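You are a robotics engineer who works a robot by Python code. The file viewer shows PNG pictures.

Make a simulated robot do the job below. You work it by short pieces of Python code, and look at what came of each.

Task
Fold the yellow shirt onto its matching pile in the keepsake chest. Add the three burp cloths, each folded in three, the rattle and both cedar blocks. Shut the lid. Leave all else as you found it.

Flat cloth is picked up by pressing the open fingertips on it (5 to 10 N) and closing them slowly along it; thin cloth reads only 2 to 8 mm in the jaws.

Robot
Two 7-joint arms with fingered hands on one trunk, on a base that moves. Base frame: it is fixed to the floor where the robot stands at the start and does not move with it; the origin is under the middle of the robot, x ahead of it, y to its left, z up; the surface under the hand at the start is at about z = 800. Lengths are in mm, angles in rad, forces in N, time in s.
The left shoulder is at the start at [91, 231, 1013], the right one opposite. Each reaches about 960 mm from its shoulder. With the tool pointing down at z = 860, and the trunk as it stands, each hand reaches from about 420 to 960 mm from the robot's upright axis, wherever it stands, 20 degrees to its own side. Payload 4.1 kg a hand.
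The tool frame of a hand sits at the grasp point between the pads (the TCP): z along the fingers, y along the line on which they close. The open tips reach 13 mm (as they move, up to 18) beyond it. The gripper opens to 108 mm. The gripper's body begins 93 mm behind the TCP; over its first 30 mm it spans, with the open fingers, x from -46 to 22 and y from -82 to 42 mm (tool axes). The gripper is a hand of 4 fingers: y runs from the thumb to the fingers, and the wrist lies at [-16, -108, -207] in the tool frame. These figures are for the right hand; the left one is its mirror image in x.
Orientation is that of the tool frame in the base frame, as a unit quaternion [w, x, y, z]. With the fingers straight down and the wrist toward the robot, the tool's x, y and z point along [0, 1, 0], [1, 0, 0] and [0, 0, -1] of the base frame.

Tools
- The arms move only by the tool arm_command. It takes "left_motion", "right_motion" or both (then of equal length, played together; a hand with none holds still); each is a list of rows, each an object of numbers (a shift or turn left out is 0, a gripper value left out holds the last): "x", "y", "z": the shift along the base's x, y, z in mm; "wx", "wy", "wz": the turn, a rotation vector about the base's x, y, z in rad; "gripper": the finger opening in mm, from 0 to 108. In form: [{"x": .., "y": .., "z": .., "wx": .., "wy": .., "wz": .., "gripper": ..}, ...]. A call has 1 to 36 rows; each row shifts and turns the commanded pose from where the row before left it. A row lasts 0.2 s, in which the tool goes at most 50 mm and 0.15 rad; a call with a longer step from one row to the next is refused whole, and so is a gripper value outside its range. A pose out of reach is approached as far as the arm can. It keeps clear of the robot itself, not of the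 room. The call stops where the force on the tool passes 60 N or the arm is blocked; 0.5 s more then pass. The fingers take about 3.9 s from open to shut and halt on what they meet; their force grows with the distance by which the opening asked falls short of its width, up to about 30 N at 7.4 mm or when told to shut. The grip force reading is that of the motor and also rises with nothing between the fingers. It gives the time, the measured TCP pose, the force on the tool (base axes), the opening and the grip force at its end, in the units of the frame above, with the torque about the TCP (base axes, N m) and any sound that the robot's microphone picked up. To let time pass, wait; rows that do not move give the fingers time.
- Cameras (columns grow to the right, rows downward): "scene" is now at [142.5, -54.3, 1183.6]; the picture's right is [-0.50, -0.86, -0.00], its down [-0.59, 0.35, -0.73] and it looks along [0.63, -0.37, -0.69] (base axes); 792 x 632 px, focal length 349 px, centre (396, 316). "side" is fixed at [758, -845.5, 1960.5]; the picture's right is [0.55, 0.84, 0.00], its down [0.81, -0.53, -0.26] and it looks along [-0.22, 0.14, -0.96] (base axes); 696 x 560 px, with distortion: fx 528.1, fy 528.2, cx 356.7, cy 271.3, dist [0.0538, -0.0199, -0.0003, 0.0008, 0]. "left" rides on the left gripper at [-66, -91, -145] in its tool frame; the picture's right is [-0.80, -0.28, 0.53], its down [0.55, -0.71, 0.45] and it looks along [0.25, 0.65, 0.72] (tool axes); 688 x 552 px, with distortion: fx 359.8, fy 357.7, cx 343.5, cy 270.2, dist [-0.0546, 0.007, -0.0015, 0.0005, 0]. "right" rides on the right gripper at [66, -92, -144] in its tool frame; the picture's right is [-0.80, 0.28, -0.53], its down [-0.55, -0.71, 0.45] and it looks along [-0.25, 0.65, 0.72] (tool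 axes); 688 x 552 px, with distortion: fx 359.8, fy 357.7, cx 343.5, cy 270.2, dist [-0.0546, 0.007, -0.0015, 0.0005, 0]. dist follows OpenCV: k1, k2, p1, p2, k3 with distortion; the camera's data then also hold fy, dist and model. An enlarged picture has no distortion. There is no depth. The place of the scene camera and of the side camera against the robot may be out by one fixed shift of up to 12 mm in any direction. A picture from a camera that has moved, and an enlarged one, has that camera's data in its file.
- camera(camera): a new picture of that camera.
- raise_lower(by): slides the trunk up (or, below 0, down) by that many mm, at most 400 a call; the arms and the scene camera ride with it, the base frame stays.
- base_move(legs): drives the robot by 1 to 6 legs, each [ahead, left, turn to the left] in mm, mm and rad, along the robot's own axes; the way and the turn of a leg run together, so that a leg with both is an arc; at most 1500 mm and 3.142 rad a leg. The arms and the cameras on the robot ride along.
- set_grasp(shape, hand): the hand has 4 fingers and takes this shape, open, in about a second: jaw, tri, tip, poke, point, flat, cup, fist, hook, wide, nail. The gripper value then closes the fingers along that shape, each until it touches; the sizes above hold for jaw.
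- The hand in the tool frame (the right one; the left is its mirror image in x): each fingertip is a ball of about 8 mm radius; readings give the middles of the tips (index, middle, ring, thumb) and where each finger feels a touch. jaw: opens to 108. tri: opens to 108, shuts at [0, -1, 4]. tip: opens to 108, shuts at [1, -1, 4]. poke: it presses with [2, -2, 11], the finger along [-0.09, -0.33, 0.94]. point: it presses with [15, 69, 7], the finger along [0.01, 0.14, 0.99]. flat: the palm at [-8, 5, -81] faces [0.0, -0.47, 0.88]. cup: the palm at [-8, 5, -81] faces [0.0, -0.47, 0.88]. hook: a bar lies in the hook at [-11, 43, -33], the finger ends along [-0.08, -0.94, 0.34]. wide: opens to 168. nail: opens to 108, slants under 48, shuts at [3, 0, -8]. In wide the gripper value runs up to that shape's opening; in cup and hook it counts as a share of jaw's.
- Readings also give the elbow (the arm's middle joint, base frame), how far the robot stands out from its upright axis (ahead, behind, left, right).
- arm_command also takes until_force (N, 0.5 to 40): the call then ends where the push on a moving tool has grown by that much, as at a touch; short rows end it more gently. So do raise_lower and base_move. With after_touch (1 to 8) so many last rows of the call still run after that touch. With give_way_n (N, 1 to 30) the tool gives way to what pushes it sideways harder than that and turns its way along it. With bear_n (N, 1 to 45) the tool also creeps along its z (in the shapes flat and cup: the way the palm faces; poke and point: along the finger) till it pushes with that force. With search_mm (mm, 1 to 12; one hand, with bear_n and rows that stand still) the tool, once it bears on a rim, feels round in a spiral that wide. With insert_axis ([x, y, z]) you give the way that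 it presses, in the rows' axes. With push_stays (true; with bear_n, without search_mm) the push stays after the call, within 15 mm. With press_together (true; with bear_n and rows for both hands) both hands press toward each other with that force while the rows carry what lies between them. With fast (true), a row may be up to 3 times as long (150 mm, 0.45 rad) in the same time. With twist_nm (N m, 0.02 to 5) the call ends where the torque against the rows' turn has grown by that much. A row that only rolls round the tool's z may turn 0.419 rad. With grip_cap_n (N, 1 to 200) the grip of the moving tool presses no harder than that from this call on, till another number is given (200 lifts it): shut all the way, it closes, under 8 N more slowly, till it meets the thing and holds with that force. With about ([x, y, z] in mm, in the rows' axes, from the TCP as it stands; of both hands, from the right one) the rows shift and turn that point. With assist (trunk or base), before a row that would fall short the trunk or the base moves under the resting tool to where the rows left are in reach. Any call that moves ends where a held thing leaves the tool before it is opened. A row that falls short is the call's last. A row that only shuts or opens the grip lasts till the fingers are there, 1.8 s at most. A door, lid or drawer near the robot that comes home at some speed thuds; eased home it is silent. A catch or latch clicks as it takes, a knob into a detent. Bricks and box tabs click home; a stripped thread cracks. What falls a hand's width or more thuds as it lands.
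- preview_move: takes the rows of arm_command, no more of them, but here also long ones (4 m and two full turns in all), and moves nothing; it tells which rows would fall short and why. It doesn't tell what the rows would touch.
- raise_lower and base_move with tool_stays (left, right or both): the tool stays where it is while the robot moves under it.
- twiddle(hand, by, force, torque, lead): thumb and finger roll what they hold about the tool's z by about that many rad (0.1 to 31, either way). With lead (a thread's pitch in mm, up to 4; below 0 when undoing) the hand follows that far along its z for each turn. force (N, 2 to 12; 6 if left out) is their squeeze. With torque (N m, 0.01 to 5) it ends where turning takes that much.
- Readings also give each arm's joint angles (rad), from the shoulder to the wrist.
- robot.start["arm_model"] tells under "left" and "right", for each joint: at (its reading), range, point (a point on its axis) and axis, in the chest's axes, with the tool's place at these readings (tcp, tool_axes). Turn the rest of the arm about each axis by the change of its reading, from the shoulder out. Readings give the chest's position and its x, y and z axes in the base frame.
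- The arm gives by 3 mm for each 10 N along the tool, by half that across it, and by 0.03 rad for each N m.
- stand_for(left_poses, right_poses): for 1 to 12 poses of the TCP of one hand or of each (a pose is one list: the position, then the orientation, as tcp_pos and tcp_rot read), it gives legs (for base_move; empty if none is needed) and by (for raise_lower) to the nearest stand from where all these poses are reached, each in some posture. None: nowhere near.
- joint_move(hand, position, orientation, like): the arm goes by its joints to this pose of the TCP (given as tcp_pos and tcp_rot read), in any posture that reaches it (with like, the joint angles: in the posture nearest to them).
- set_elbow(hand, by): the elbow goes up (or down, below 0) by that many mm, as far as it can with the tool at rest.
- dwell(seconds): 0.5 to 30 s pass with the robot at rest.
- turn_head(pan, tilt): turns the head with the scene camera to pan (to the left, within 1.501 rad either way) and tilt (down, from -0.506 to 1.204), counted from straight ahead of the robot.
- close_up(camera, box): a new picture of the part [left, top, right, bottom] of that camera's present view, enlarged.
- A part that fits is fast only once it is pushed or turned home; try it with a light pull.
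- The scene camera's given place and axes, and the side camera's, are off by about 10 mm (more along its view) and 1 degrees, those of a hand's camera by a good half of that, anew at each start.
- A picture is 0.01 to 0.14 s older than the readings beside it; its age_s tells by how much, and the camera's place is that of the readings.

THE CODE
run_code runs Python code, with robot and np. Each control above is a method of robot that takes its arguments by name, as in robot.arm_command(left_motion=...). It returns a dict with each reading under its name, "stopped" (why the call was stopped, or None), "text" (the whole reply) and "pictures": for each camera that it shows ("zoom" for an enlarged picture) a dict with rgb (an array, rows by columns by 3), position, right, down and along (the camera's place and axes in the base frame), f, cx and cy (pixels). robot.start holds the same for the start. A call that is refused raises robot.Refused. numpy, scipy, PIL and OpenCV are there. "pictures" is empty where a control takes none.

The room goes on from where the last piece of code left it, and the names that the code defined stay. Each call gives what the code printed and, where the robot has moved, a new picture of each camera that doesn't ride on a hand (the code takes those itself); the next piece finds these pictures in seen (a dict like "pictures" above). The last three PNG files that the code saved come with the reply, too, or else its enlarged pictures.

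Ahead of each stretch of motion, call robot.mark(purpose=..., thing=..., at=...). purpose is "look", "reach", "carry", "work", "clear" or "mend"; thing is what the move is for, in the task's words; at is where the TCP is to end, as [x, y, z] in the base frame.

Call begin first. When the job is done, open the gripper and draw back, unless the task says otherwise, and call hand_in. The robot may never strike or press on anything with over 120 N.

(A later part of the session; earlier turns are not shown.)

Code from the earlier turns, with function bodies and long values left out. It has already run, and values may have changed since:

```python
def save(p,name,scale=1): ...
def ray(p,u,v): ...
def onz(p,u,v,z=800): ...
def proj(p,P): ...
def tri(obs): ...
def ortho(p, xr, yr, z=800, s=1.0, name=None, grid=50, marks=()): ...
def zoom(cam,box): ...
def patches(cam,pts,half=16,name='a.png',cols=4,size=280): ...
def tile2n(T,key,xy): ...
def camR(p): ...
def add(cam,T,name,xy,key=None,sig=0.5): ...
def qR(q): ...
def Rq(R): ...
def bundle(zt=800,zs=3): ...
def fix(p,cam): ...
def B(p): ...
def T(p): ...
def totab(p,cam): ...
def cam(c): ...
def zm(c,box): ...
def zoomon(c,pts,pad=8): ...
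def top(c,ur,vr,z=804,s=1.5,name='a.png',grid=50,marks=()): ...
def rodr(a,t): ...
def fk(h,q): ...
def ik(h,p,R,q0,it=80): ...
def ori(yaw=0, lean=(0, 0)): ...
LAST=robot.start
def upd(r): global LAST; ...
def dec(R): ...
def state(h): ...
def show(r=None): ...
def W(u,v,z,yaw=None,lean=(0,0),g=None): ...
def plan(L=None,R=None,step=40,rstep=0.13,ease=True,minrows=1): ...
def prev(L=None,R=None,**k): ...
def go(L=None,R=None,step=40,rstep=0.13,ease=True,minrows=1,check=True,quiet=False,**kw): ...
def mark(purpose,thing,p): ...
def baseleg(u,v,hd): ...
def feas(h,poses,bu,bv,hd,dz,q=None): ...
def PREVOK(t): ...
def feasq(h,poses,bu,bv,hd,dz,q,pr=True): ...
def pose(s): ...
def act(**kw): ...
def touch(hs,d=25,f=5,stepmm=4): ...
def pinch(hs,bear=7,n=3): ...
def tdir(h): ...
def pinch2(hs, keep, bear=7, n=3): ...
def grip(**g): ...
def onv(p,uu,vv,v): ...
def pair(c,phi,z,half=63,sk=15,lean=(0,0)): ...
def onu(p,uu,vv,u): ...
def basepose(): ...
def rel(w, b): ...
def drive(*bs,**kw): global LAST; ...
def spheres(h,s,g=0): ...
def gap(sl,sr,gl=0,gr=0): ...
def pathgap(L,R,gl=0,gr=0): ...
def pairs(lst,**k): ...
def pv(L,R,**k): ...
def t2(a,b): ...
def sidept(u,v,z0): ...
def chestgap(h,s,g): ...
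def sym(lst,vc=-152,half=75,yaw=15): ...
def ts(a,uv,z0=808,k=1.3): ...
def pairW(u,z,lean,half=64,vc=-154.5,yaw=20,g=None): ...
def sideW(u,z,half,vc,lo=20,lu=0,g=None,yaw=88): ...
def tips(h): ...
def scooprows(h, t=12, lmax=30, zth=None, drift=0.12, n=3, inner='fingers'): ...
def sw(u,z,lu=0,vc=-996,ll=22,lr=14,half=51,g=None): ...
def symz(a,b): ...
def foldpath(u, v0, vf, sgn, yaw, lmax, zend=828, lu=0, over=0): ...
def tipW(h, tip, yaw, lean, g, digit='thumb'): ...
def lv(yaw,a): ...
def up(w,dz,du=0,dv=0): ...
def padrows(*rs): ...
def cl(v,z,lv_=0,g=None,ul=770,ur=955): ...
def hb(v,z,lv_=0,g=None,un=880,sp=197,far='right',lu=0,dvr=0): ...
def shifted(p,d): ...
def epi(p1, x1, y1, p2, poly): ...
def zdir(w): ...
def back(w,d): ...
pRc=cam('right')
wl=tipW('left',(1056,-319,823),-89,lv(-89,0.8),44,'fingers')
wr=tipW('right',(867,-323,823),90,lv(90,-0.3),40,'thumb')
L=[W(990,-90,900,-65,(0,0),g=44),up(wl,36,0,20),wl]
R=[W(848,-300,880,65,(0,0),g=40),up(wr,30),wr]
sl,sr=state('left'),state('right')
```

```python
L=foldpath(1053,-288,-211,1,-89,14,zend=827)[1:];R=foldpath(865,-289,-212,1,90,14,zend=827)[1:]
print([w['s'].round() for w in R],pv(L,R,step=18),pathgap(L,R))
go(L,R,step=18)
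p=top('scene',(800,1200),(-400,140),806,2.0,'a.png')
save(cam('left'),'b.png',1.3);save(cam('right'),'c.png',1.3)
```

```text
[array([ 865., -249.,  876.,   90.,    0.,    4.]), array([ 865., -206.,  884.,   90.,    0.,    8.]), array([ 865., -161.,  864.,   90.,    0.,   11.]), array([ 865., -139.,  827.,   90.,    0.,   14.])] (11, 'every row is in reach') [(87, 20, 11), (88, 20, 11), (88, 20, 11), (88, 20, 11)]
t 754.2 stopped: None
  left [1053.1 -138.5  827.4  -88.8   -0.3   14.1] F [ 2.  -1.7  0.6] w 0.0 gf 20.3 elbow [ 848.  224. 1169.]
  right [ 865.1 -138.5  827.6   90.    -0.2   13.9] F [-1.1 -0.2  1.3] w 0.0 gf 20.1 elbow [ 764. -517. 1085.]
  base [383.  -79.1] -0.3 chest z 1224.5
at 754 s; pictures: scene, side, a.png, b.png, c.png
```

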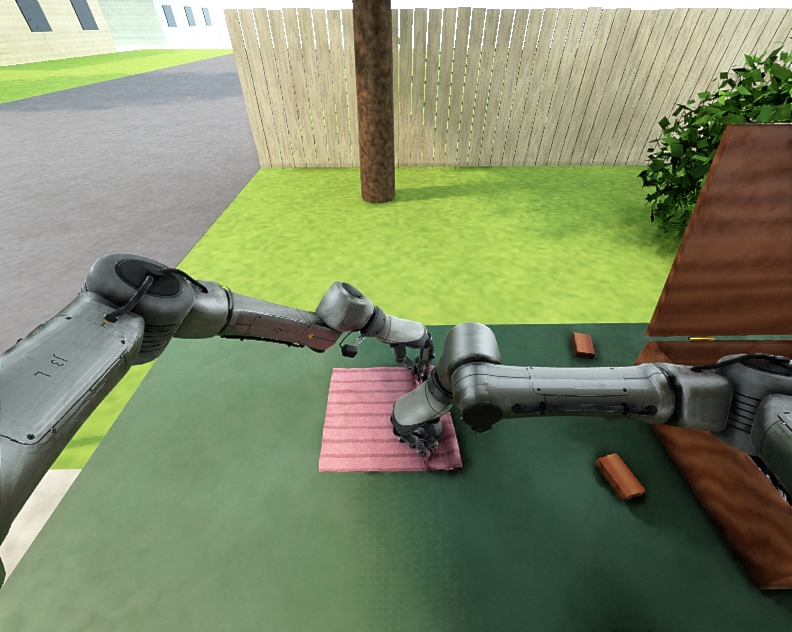

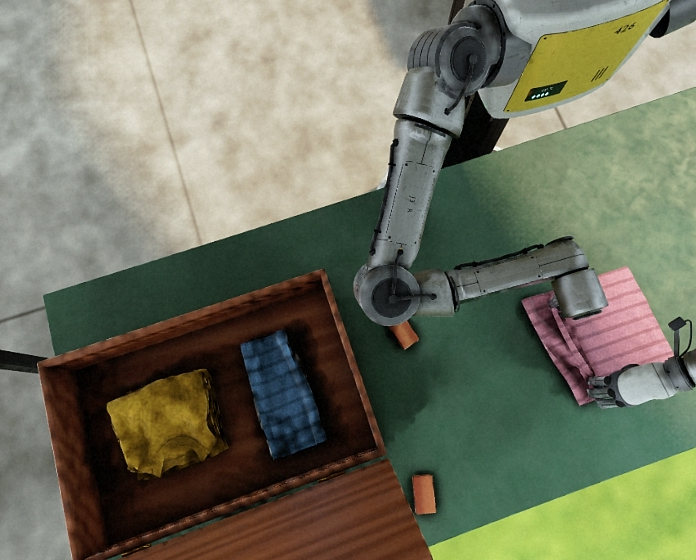

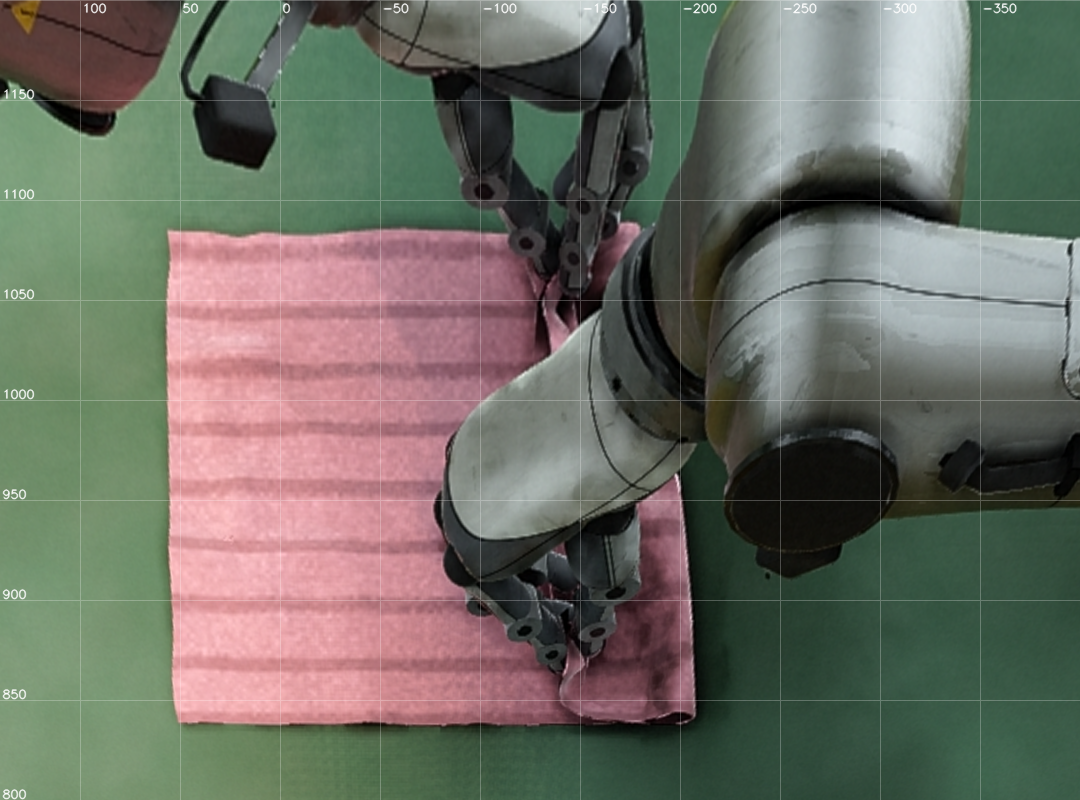

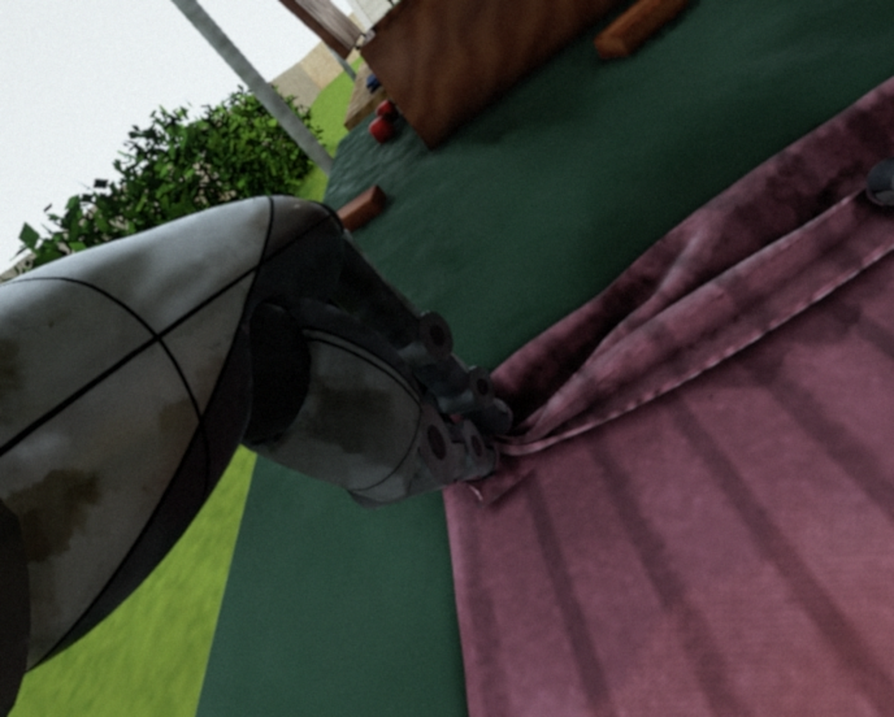

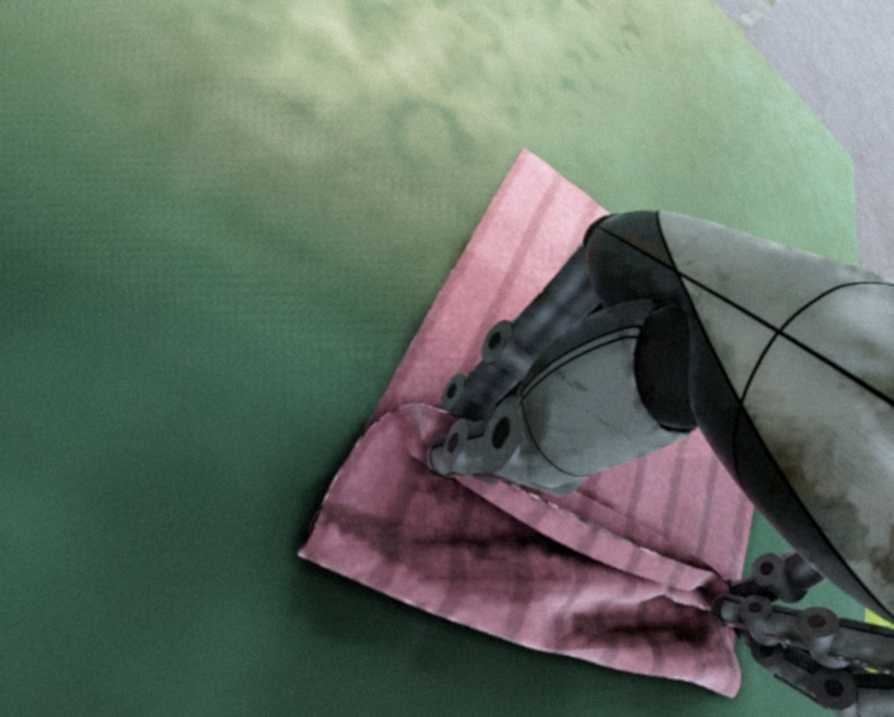

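```python
p=top('side',(800,1120),(-260,80),808,3.0,'a.png')
pRc=cam('right');ortho(pRc,(800,1120),(-260,80),808,3.0,'b.png',50,())
```

```text
at 754 s; pictures: a.png, b.png
```

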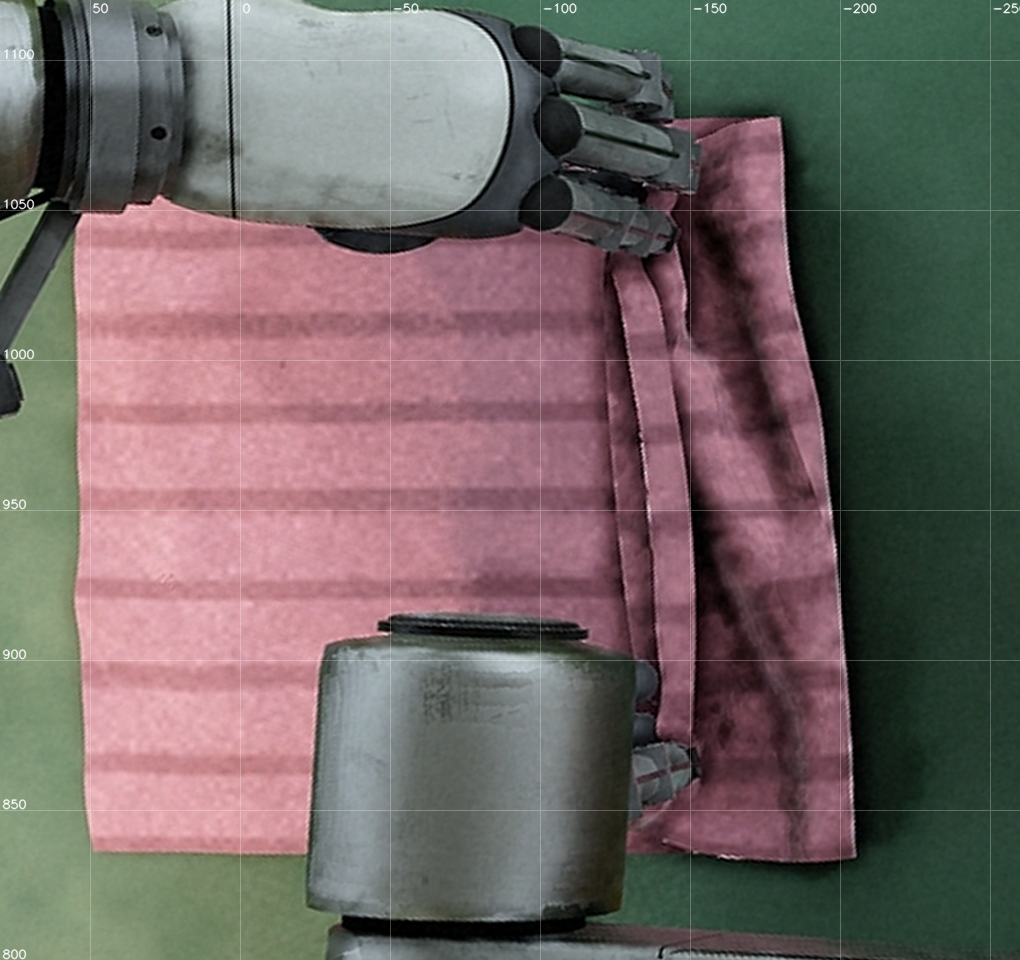

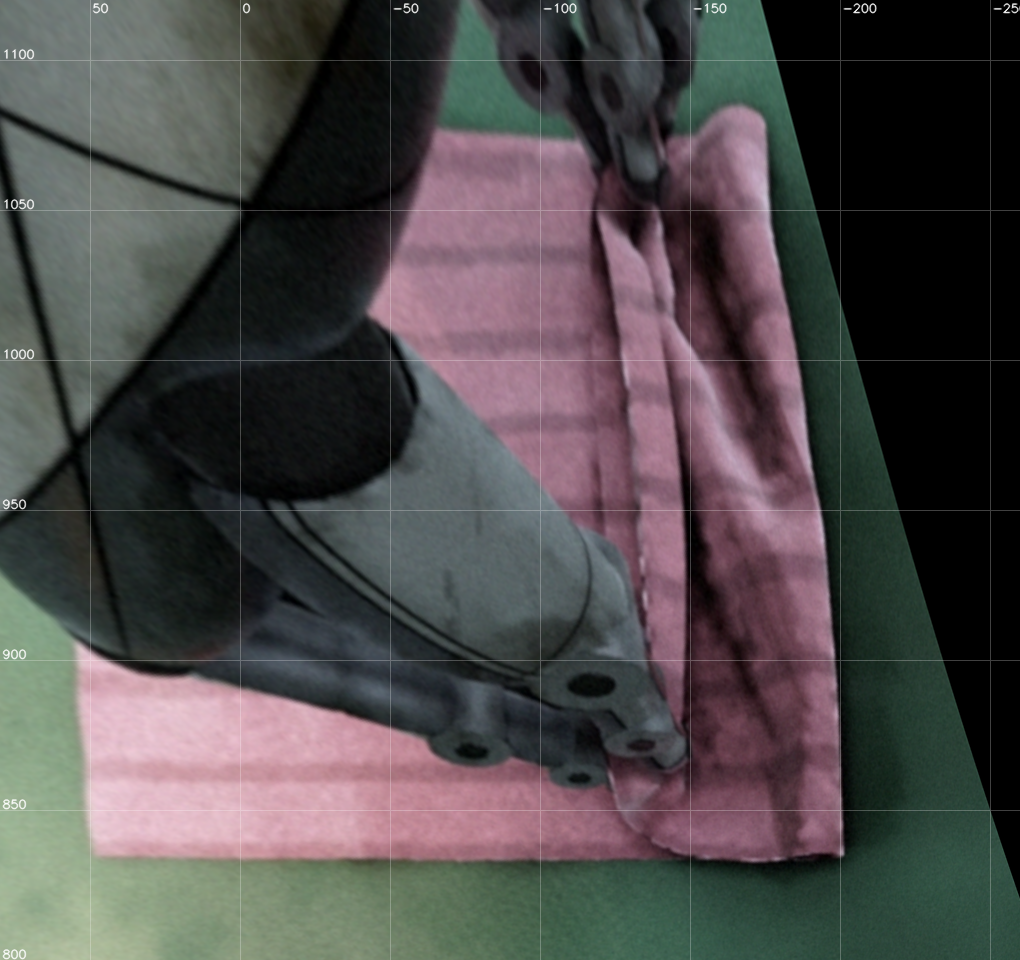

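```python
L=[W(1052,-164,850,-89,(0,10)),W(1051,-212,860,-89,(0,6)),W(1051,-197,847,-89,(0,8)),W(1051,-181,826,-89,(0,10))]
R=[W(865,-150,848,90,(0,12)),W(866,-178,864,90,(0,9)),W(866,-160,850,90,(0,10)),W(865,-141,826,90,(0,10))]
mark('mend','pink burp cloth',L[-1]['s'][:3])
go(L,R,step=15)
p=top('side',(800,1120),(-260,80),808,3.0,'a.png')
pRc=cam('right');save(pRc,'b.png',1.4);save(cam('left'),'c.png',1.4)
```

```text
t 757.0 stopped: None
  left [1052.  -181.   826.5  -88.9    0.1   10.2] F [ 0.6 -0.   0.7] w 0.0 gf 19.7 elbow [ 855.  176. 1178.]
  right [ 864.8 -141.   825.6   90.1    0.3   10. ] F [-0.9 -0.2  0.9] w 0.0 gf 20.1 elbow [ 753. -529. 1081.]
  base [383.  -79.2] -0.3 chest z 1224.5
at 759 s; pictures: scene, side, a.png, b.png, c.png
```

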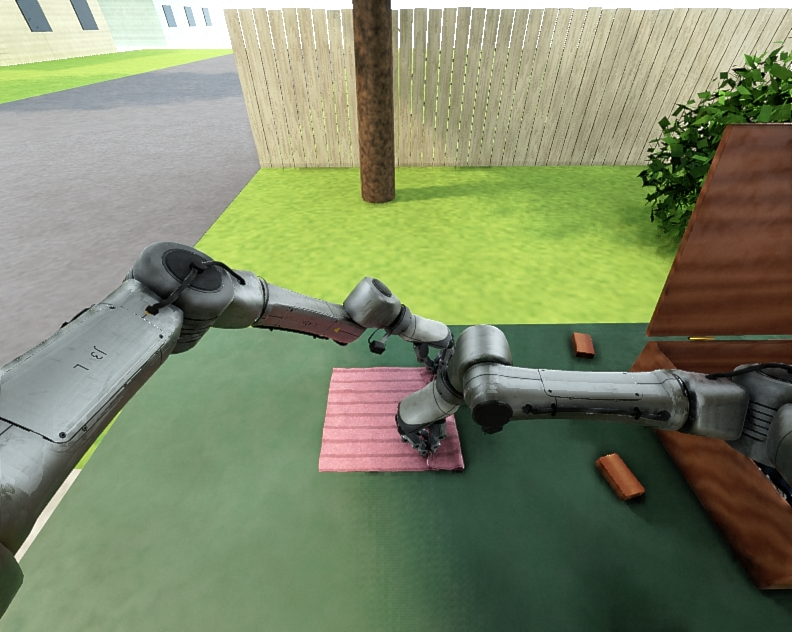

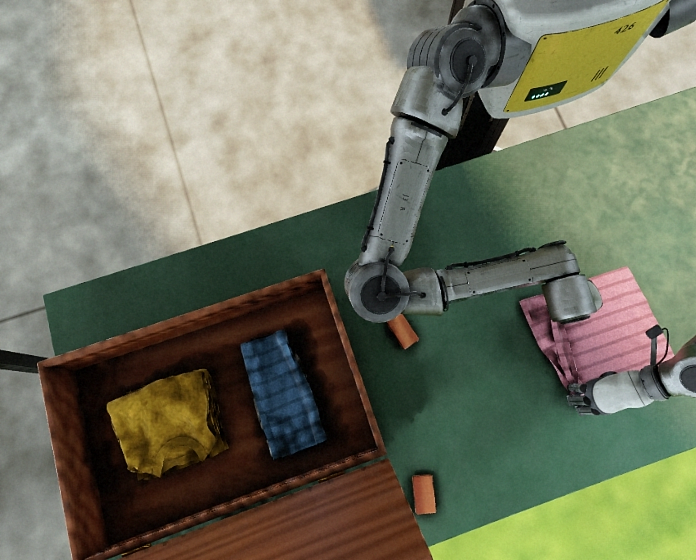

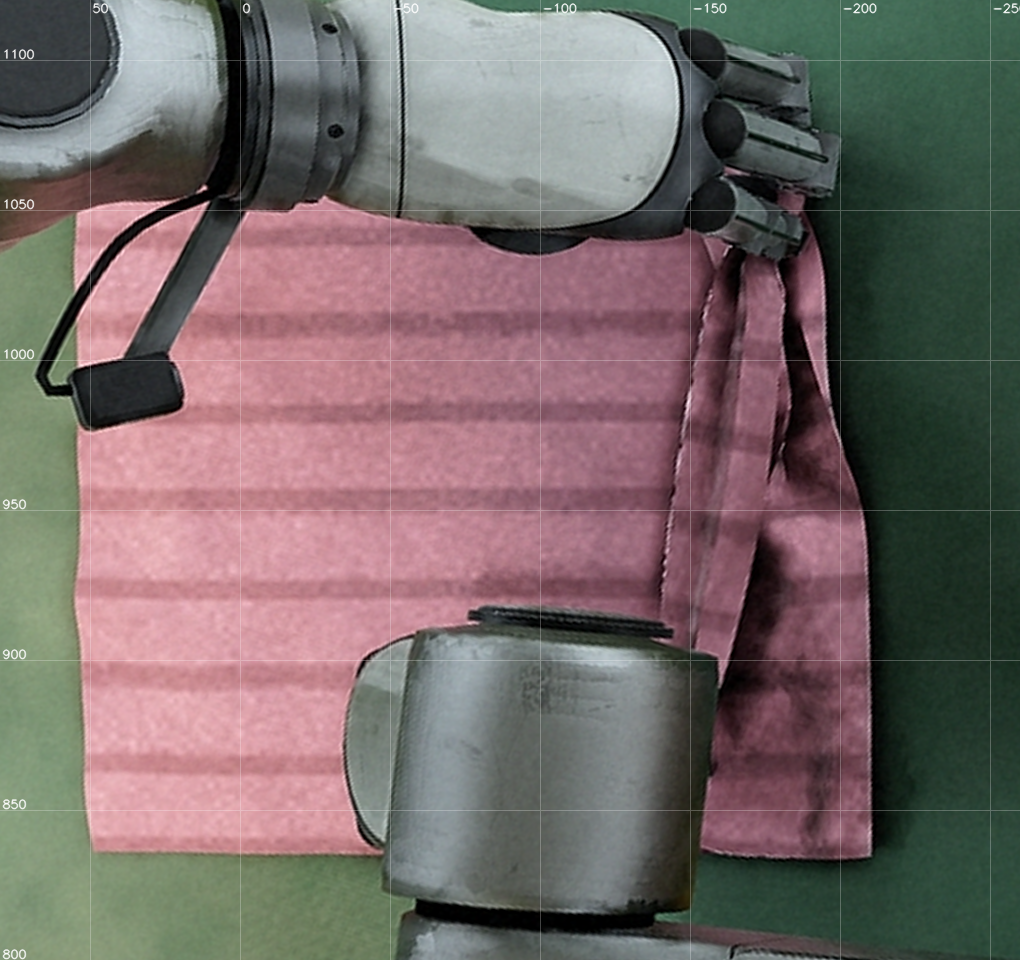

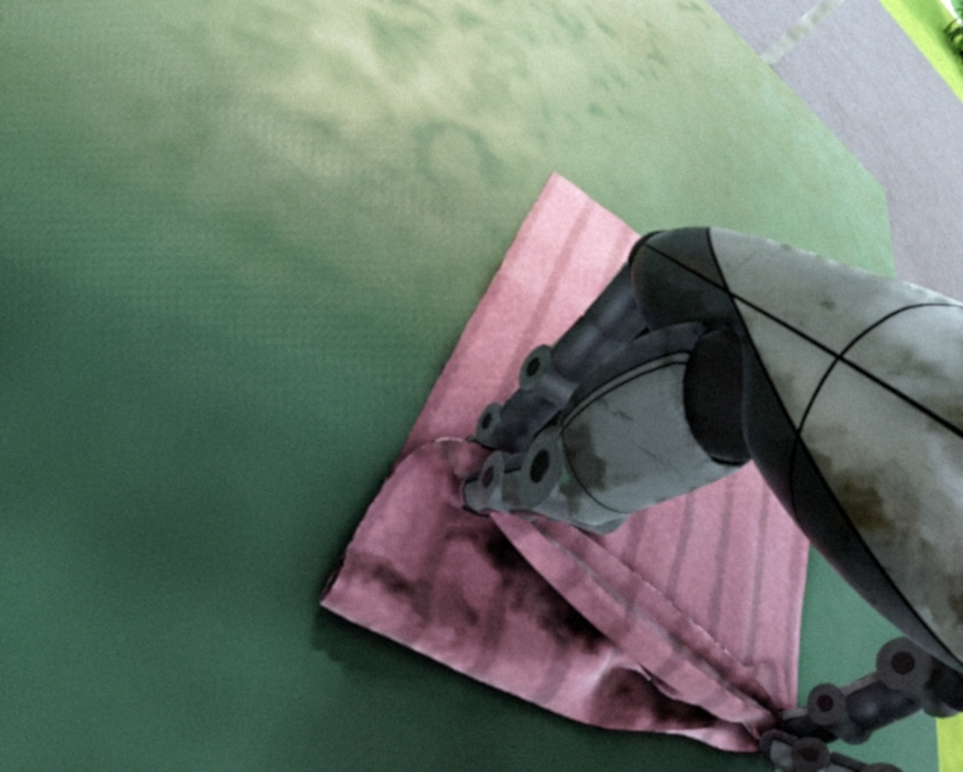

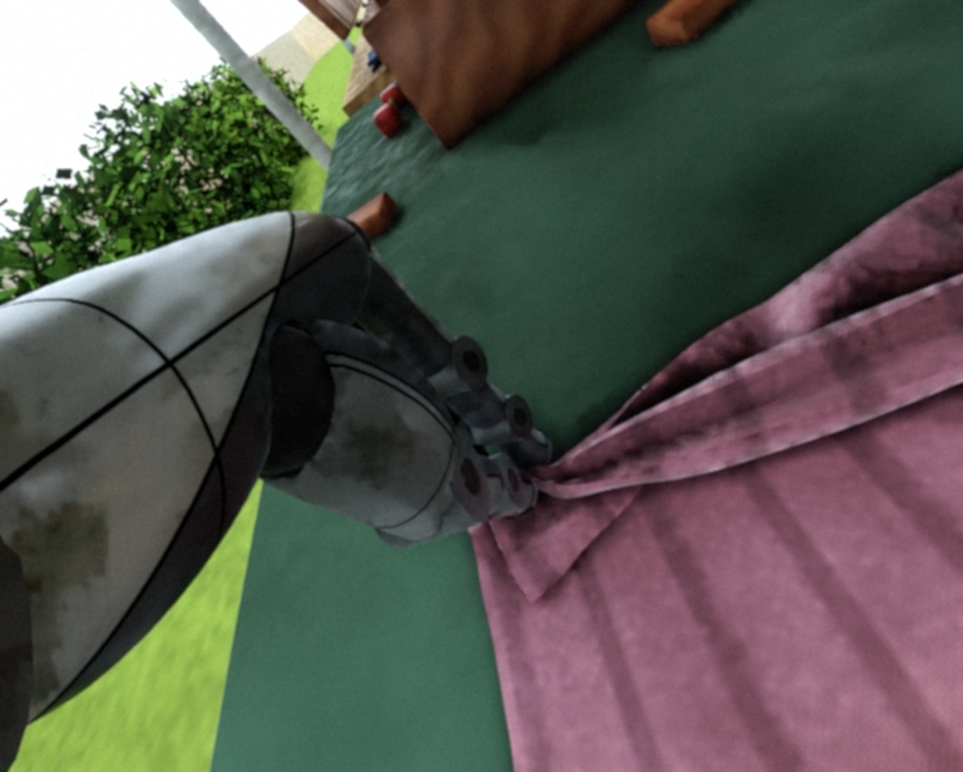

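```python
mark('work','pink burp cloth',[865,-40,870])
go([W(1053,-170,836,-89,(0,10)),W(1053,-152,827,-89,(0,8))],[W(865,-140,827,90,(0,9)),W(865,-139,826,90,(0,8))],step=12,quiet=True)
save(cam('right'),'b.png',1.3)
wl=tipW('left',(1054,-176,820),-89,(0,0),34,'fingers');wr=tipW('right',(864,-168,819),90,(0,0),40,'thumb')
go([wl],[wr],minrows=7,quiet=True)
L=[tipW('left',(1056,v,z),-89,(0,-7),34,'fingers') for v,z in ((-150,817.5),(-110,817),(-78,818))]+[W(1057,-15,862,-89,(0,-2),g=42)]
R=[tipW('right',(860,v,z),90,(0,-7),40,'thumb') for v,z in ((-145,817),(-108,816.5),(-78,818))]+[W(862,-15,862,90,(0,-2),g=42)]
go(L,R,step=14)
p=top('scene',(800,1120),(-260,80),806,3.0,'a.png')
p=top('side',(800,1120),(-260,80),806,3.0,'c.png')
```

```text
t 766.5 stopped: None
  left [1057.3  -13.7  862.8  -89.2    0.1   -1.9] F [ 1.2 -1.4  1.2] w 41.9 gf 0.1 elbow [ 847.  259. 1267.]
  right [861.6 -15.4 861.3  89.8   0.   -2.2] F [-1.7  0.6 -1.5] w 42.4 gf 0.1 elbow [ 775. -460. 1047.]
  base [383.  -79.1] -0.3 chest z 1224.5
at 767 s; pictures: scene, side, b.png, a.png, c.png
```

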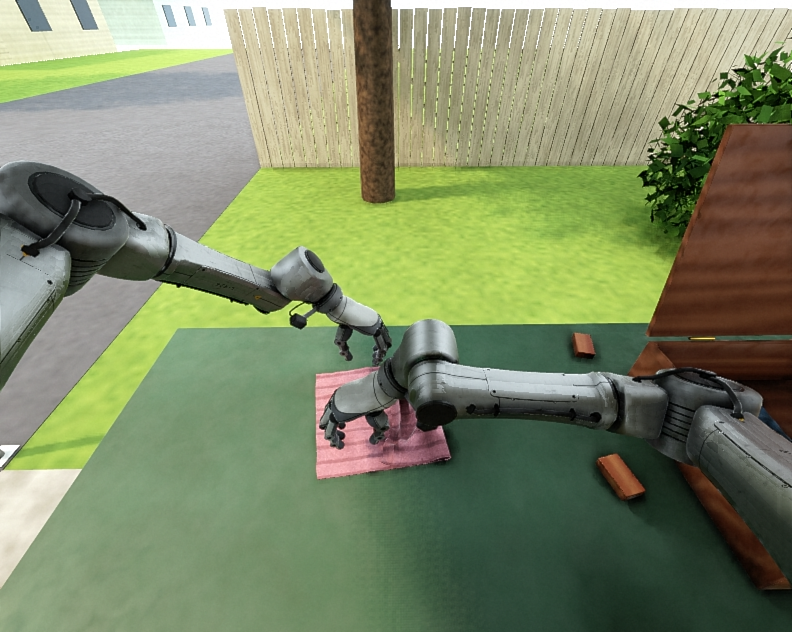

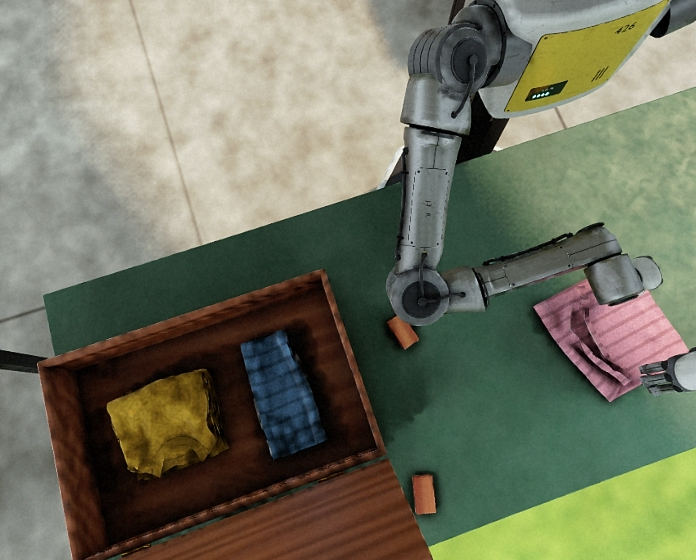

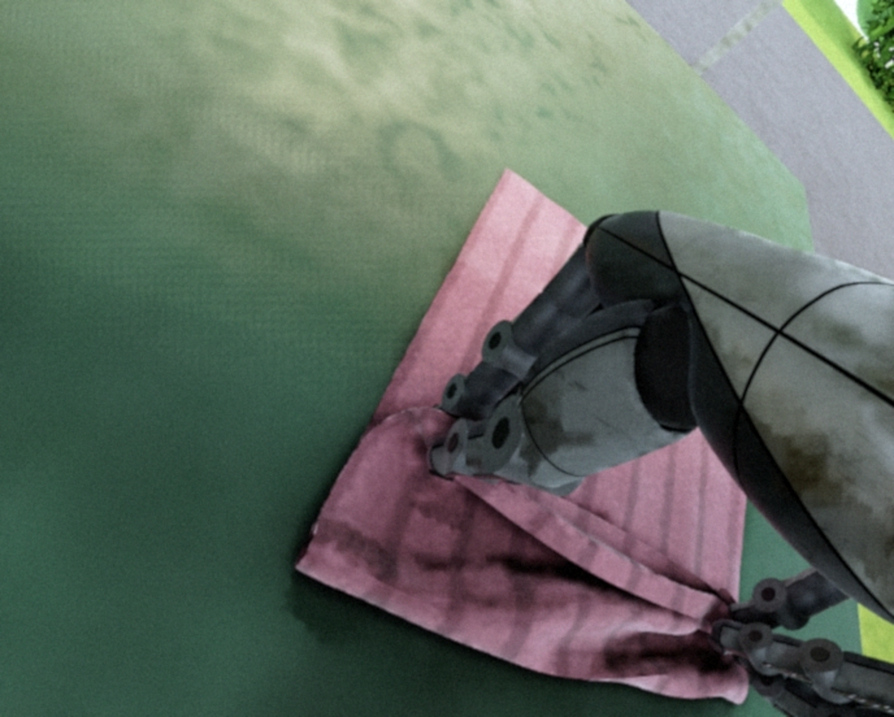

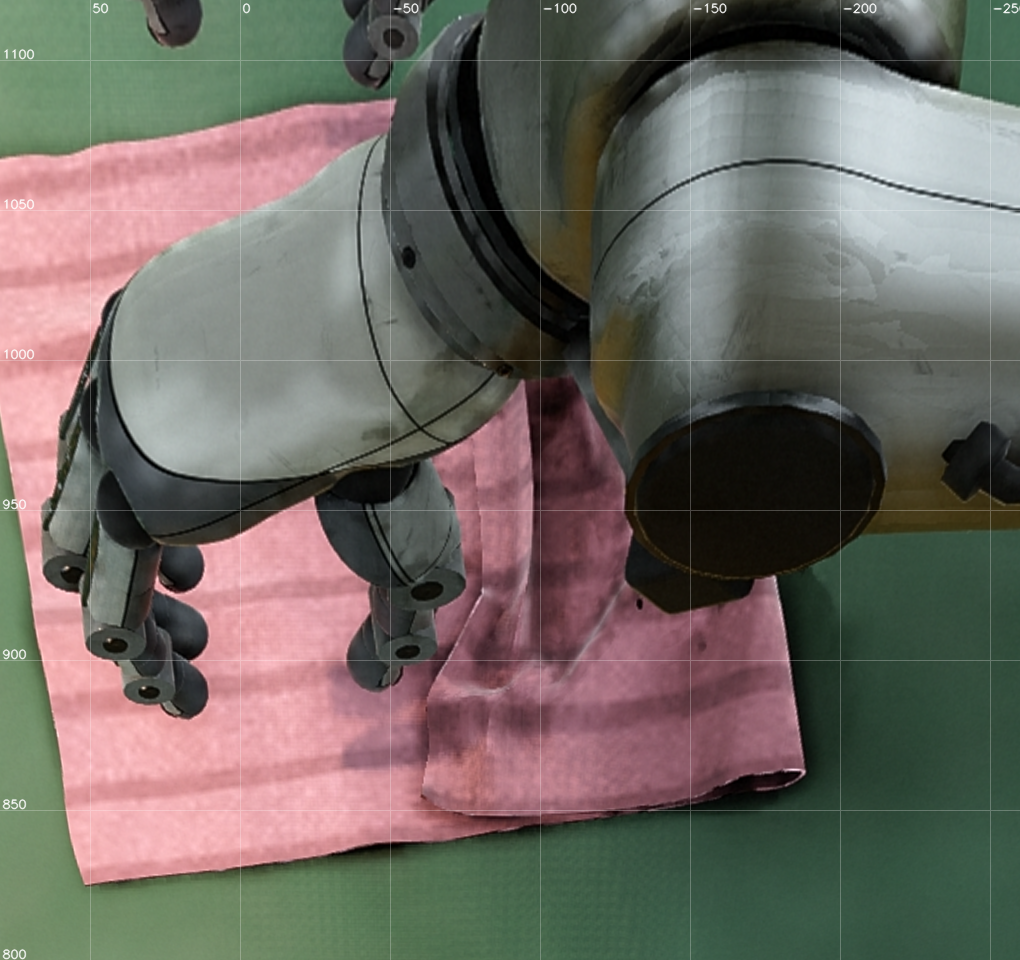

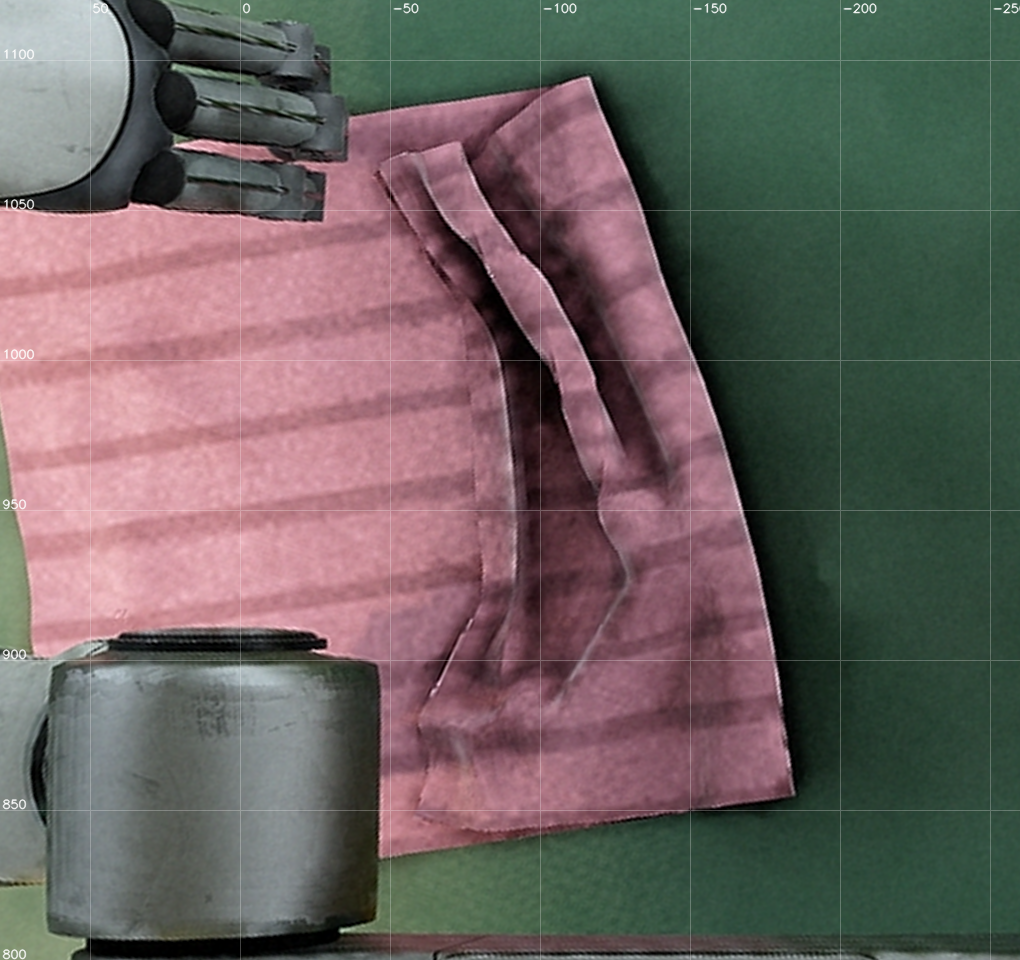

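```python
pLc=cam('left');save(pLc,'a.png',1.6)
pa=zoomon('left',[[1000,-30,800],[1100,-140,840],[1000,-140,800],[1100,-30,840]]);save(pa,'b.png',1.5)
pD=zoomon('side',[[990,-30,800],[1100,-150,840],[990,-150,800],[1100,-30,840]]);save(pD,'c.png',1.4)
```

```text
at 767 s; pictures: a.png, b.png, c.png
```

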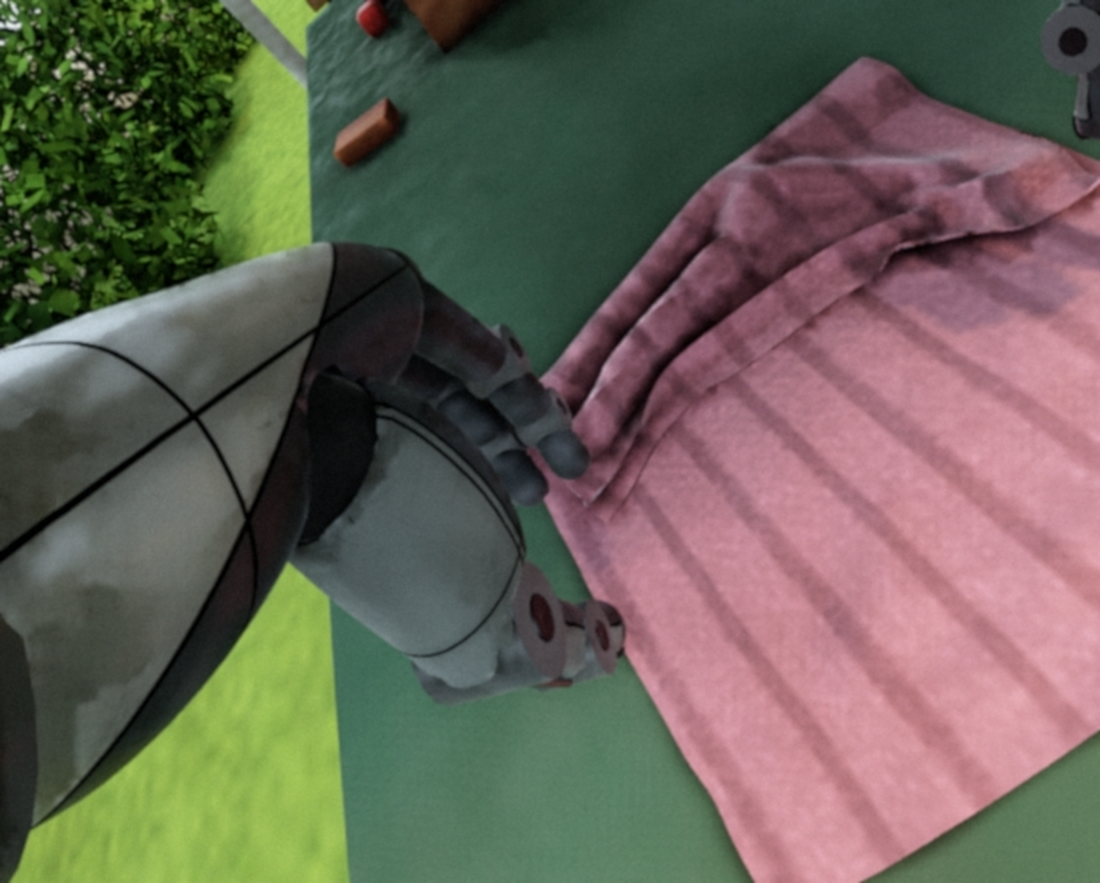

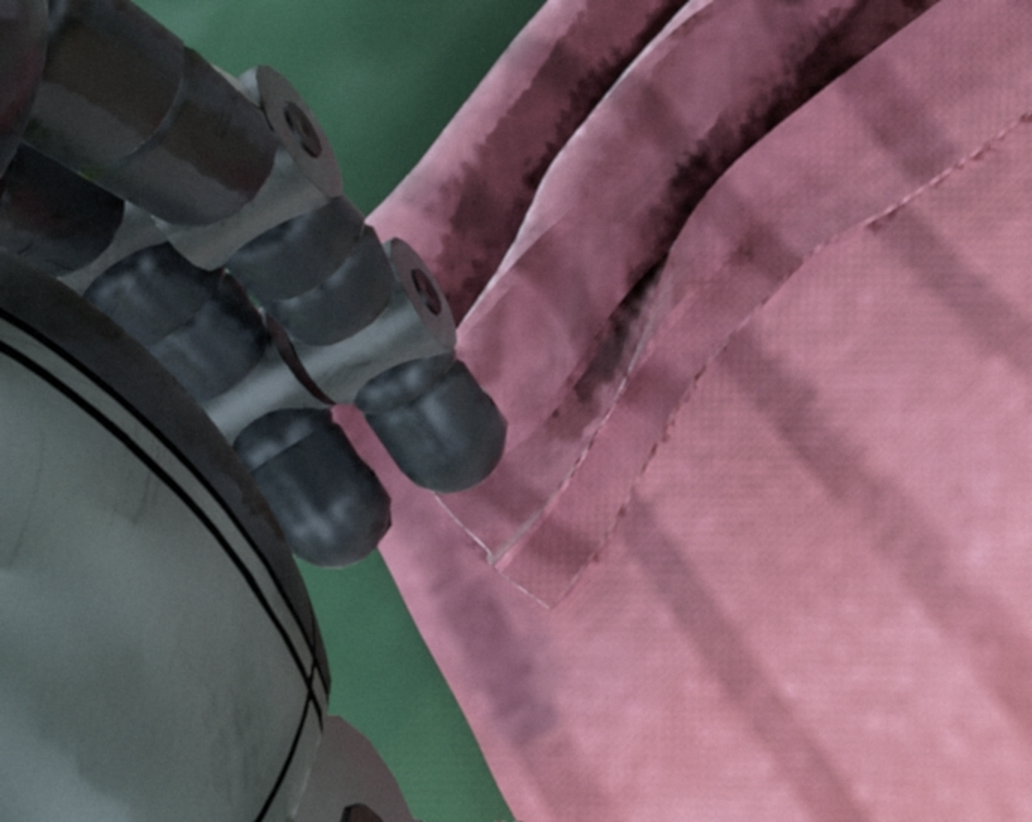

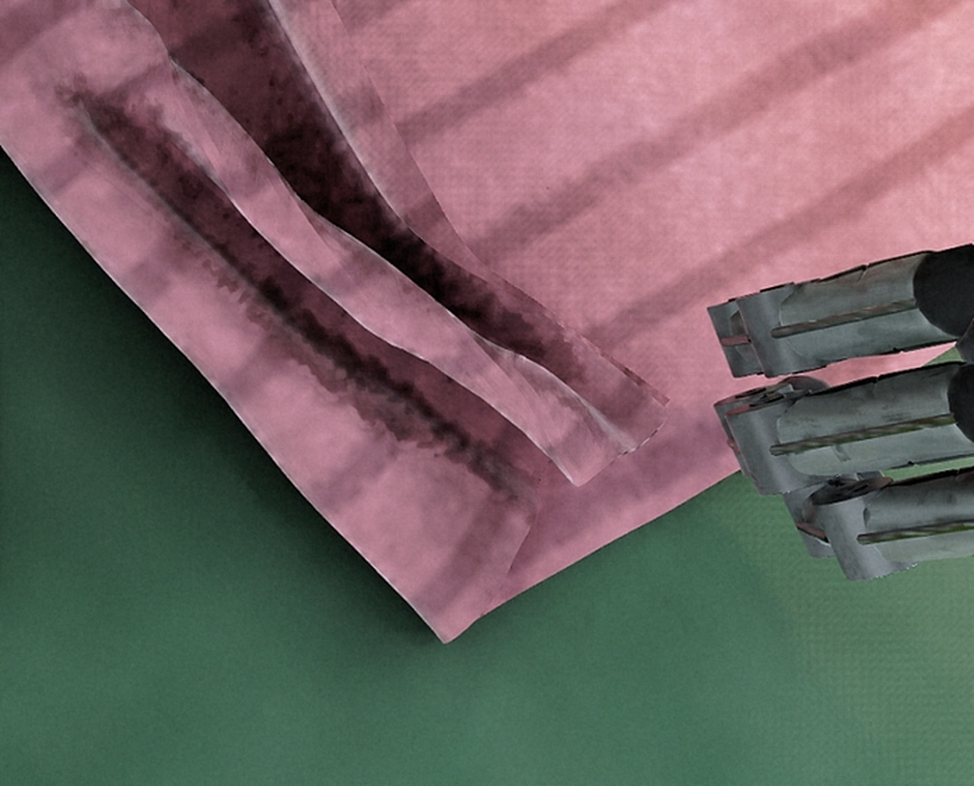

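```python
p=top('scene',(800,1120),(-60,140),803,3.0,'a.png')
p=top('side',(800,1120),(-60,140),803,3.0,'b.png')
pRc=cam('right');ortho(pRc,(800,1120),(-60,140),803,3.0,'c.png',50,())
```

```text
at 767 s; pictures: a.png, b.png, c.png
```

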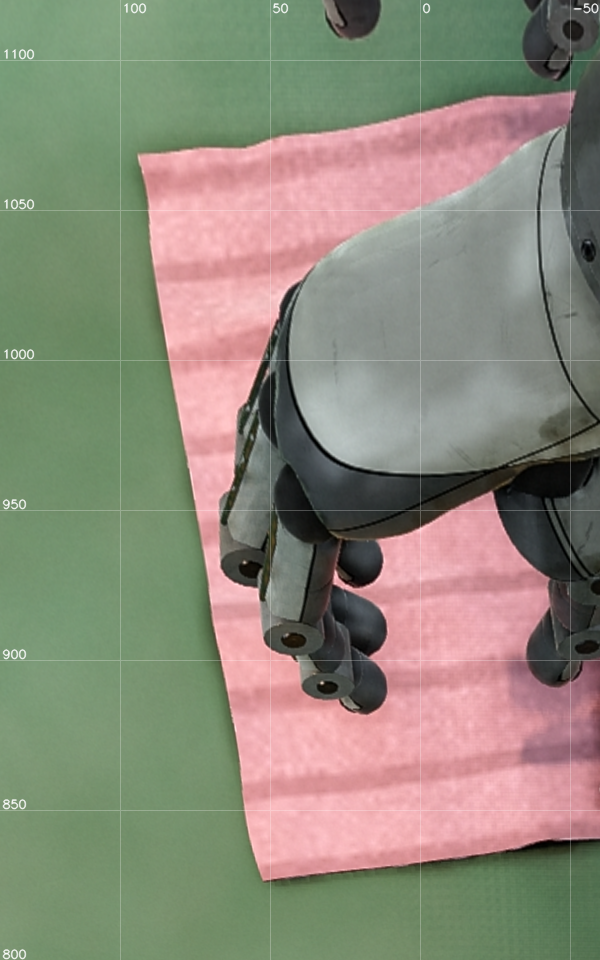

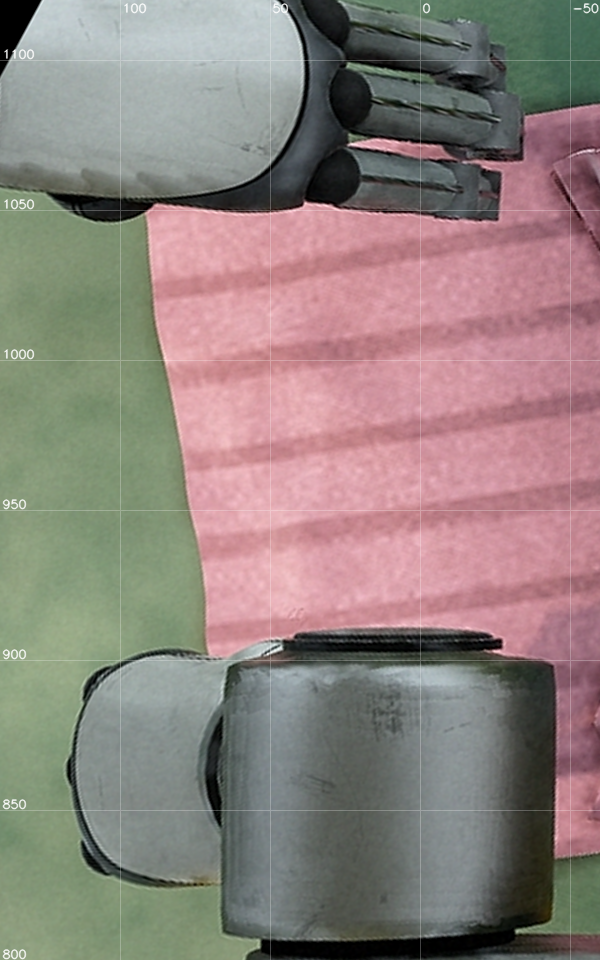

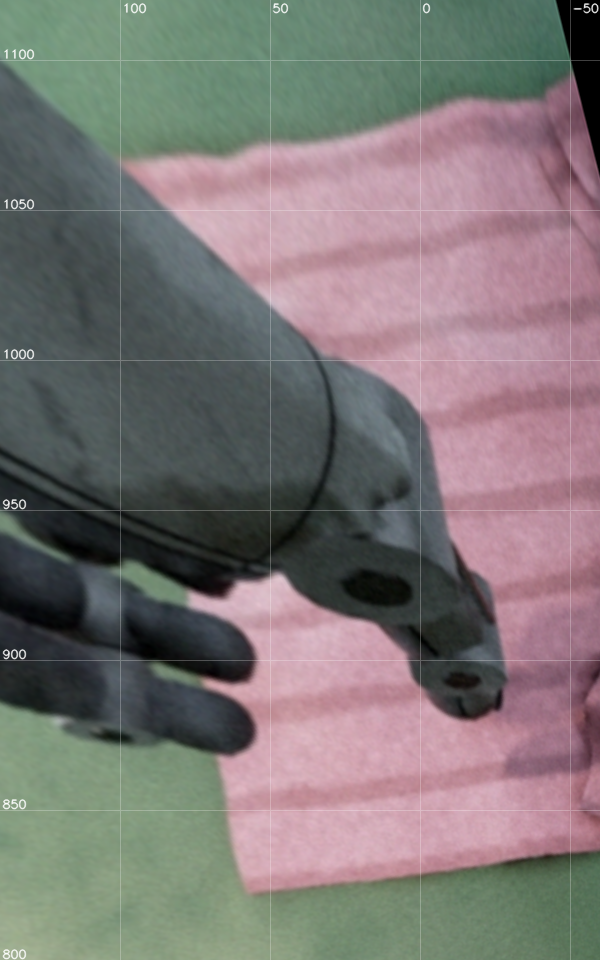

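```python
wl=tipW('left',(1038,99,823),-81,lv(-81,-0.5),38,'thumb');wr=tipW('right',(845,71,823),99,lv(99,0.6),39,'fingers')
L=[up(wl,26,0,-12),wl];R=[up(wr,26,0,-10),wr]
print(wl['s'].round(1),wr['s'].round(1),pv(L,R),pathgap(L,R,44,44))
mark('mend','pink burp cloth',wl['s'][:3])
go(L,R,step=26)
r=touch(['left','right'],d=20)
print(tips('left'),tips('right'))
save(cam('left'),'a.png',1.3);save(cam('right'),'b.png',1.3)
```

```text
[1042.2   72.4  826.7  -81.    -0.1    0.5] [849.3  43.9 826.8  99.   -0.1   0.6] (4, 'every row is in reach') [(92, 20, 11), (92, 20, 11)]
t 768.9 stopped: None
  left [1041.9   71.8  826.   -81.1   -0.2    0.5] F [ 0.2 -0.4  1.3] w 37.9 gf 0.0 elbow [ 816.  336. 1240.]
  right [849.3  43.4 827.8  99.1  -0.3   0.9] F [-1.8  0.4  0.3] w 39.8 gf 0.0 elbow [ 797. -393. 1042.]
  base [383.  -79.1] -0.3 chest z 1224.5
t 770.4 stopped: stopped in row 5 (left hand): the force on the tool changed by as much as was asked; the commanded pose now lies on the row's line, as far along as the tool got
  left [1041.9   71.7  814.2  -81.1   -0.2    0.4] F [ 0.8 -0.1  1.4] w 38.1 gf 0.0 elbow [ 817.  334. 1230.]
  right [849.6  43.3 814.   99.   -0.3   0.9] F [-0.2  1.3  1.5] w 40.2 gf 0.1 elbow [ 792. -392. 1035.]
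  base [383.  -79.2] -0.3 chest z 1224.4
  ! left_touch: [-, -, -, [-1.7, -31.1, 12.6]]
[[1037.2   43.3  809.8]
 [1055.6   47.3  810.2]
 [1072.7   48.4  813.4]
 [1040.    98.5  811. ]] [[837.9  68.1 809.6]
 [854.3  70.6 809.2]
 [872.6  75.4 813.5]
 [855.6  16.  811.4]]
at 770 s; pictures: scene, side, a.png, b.png
```

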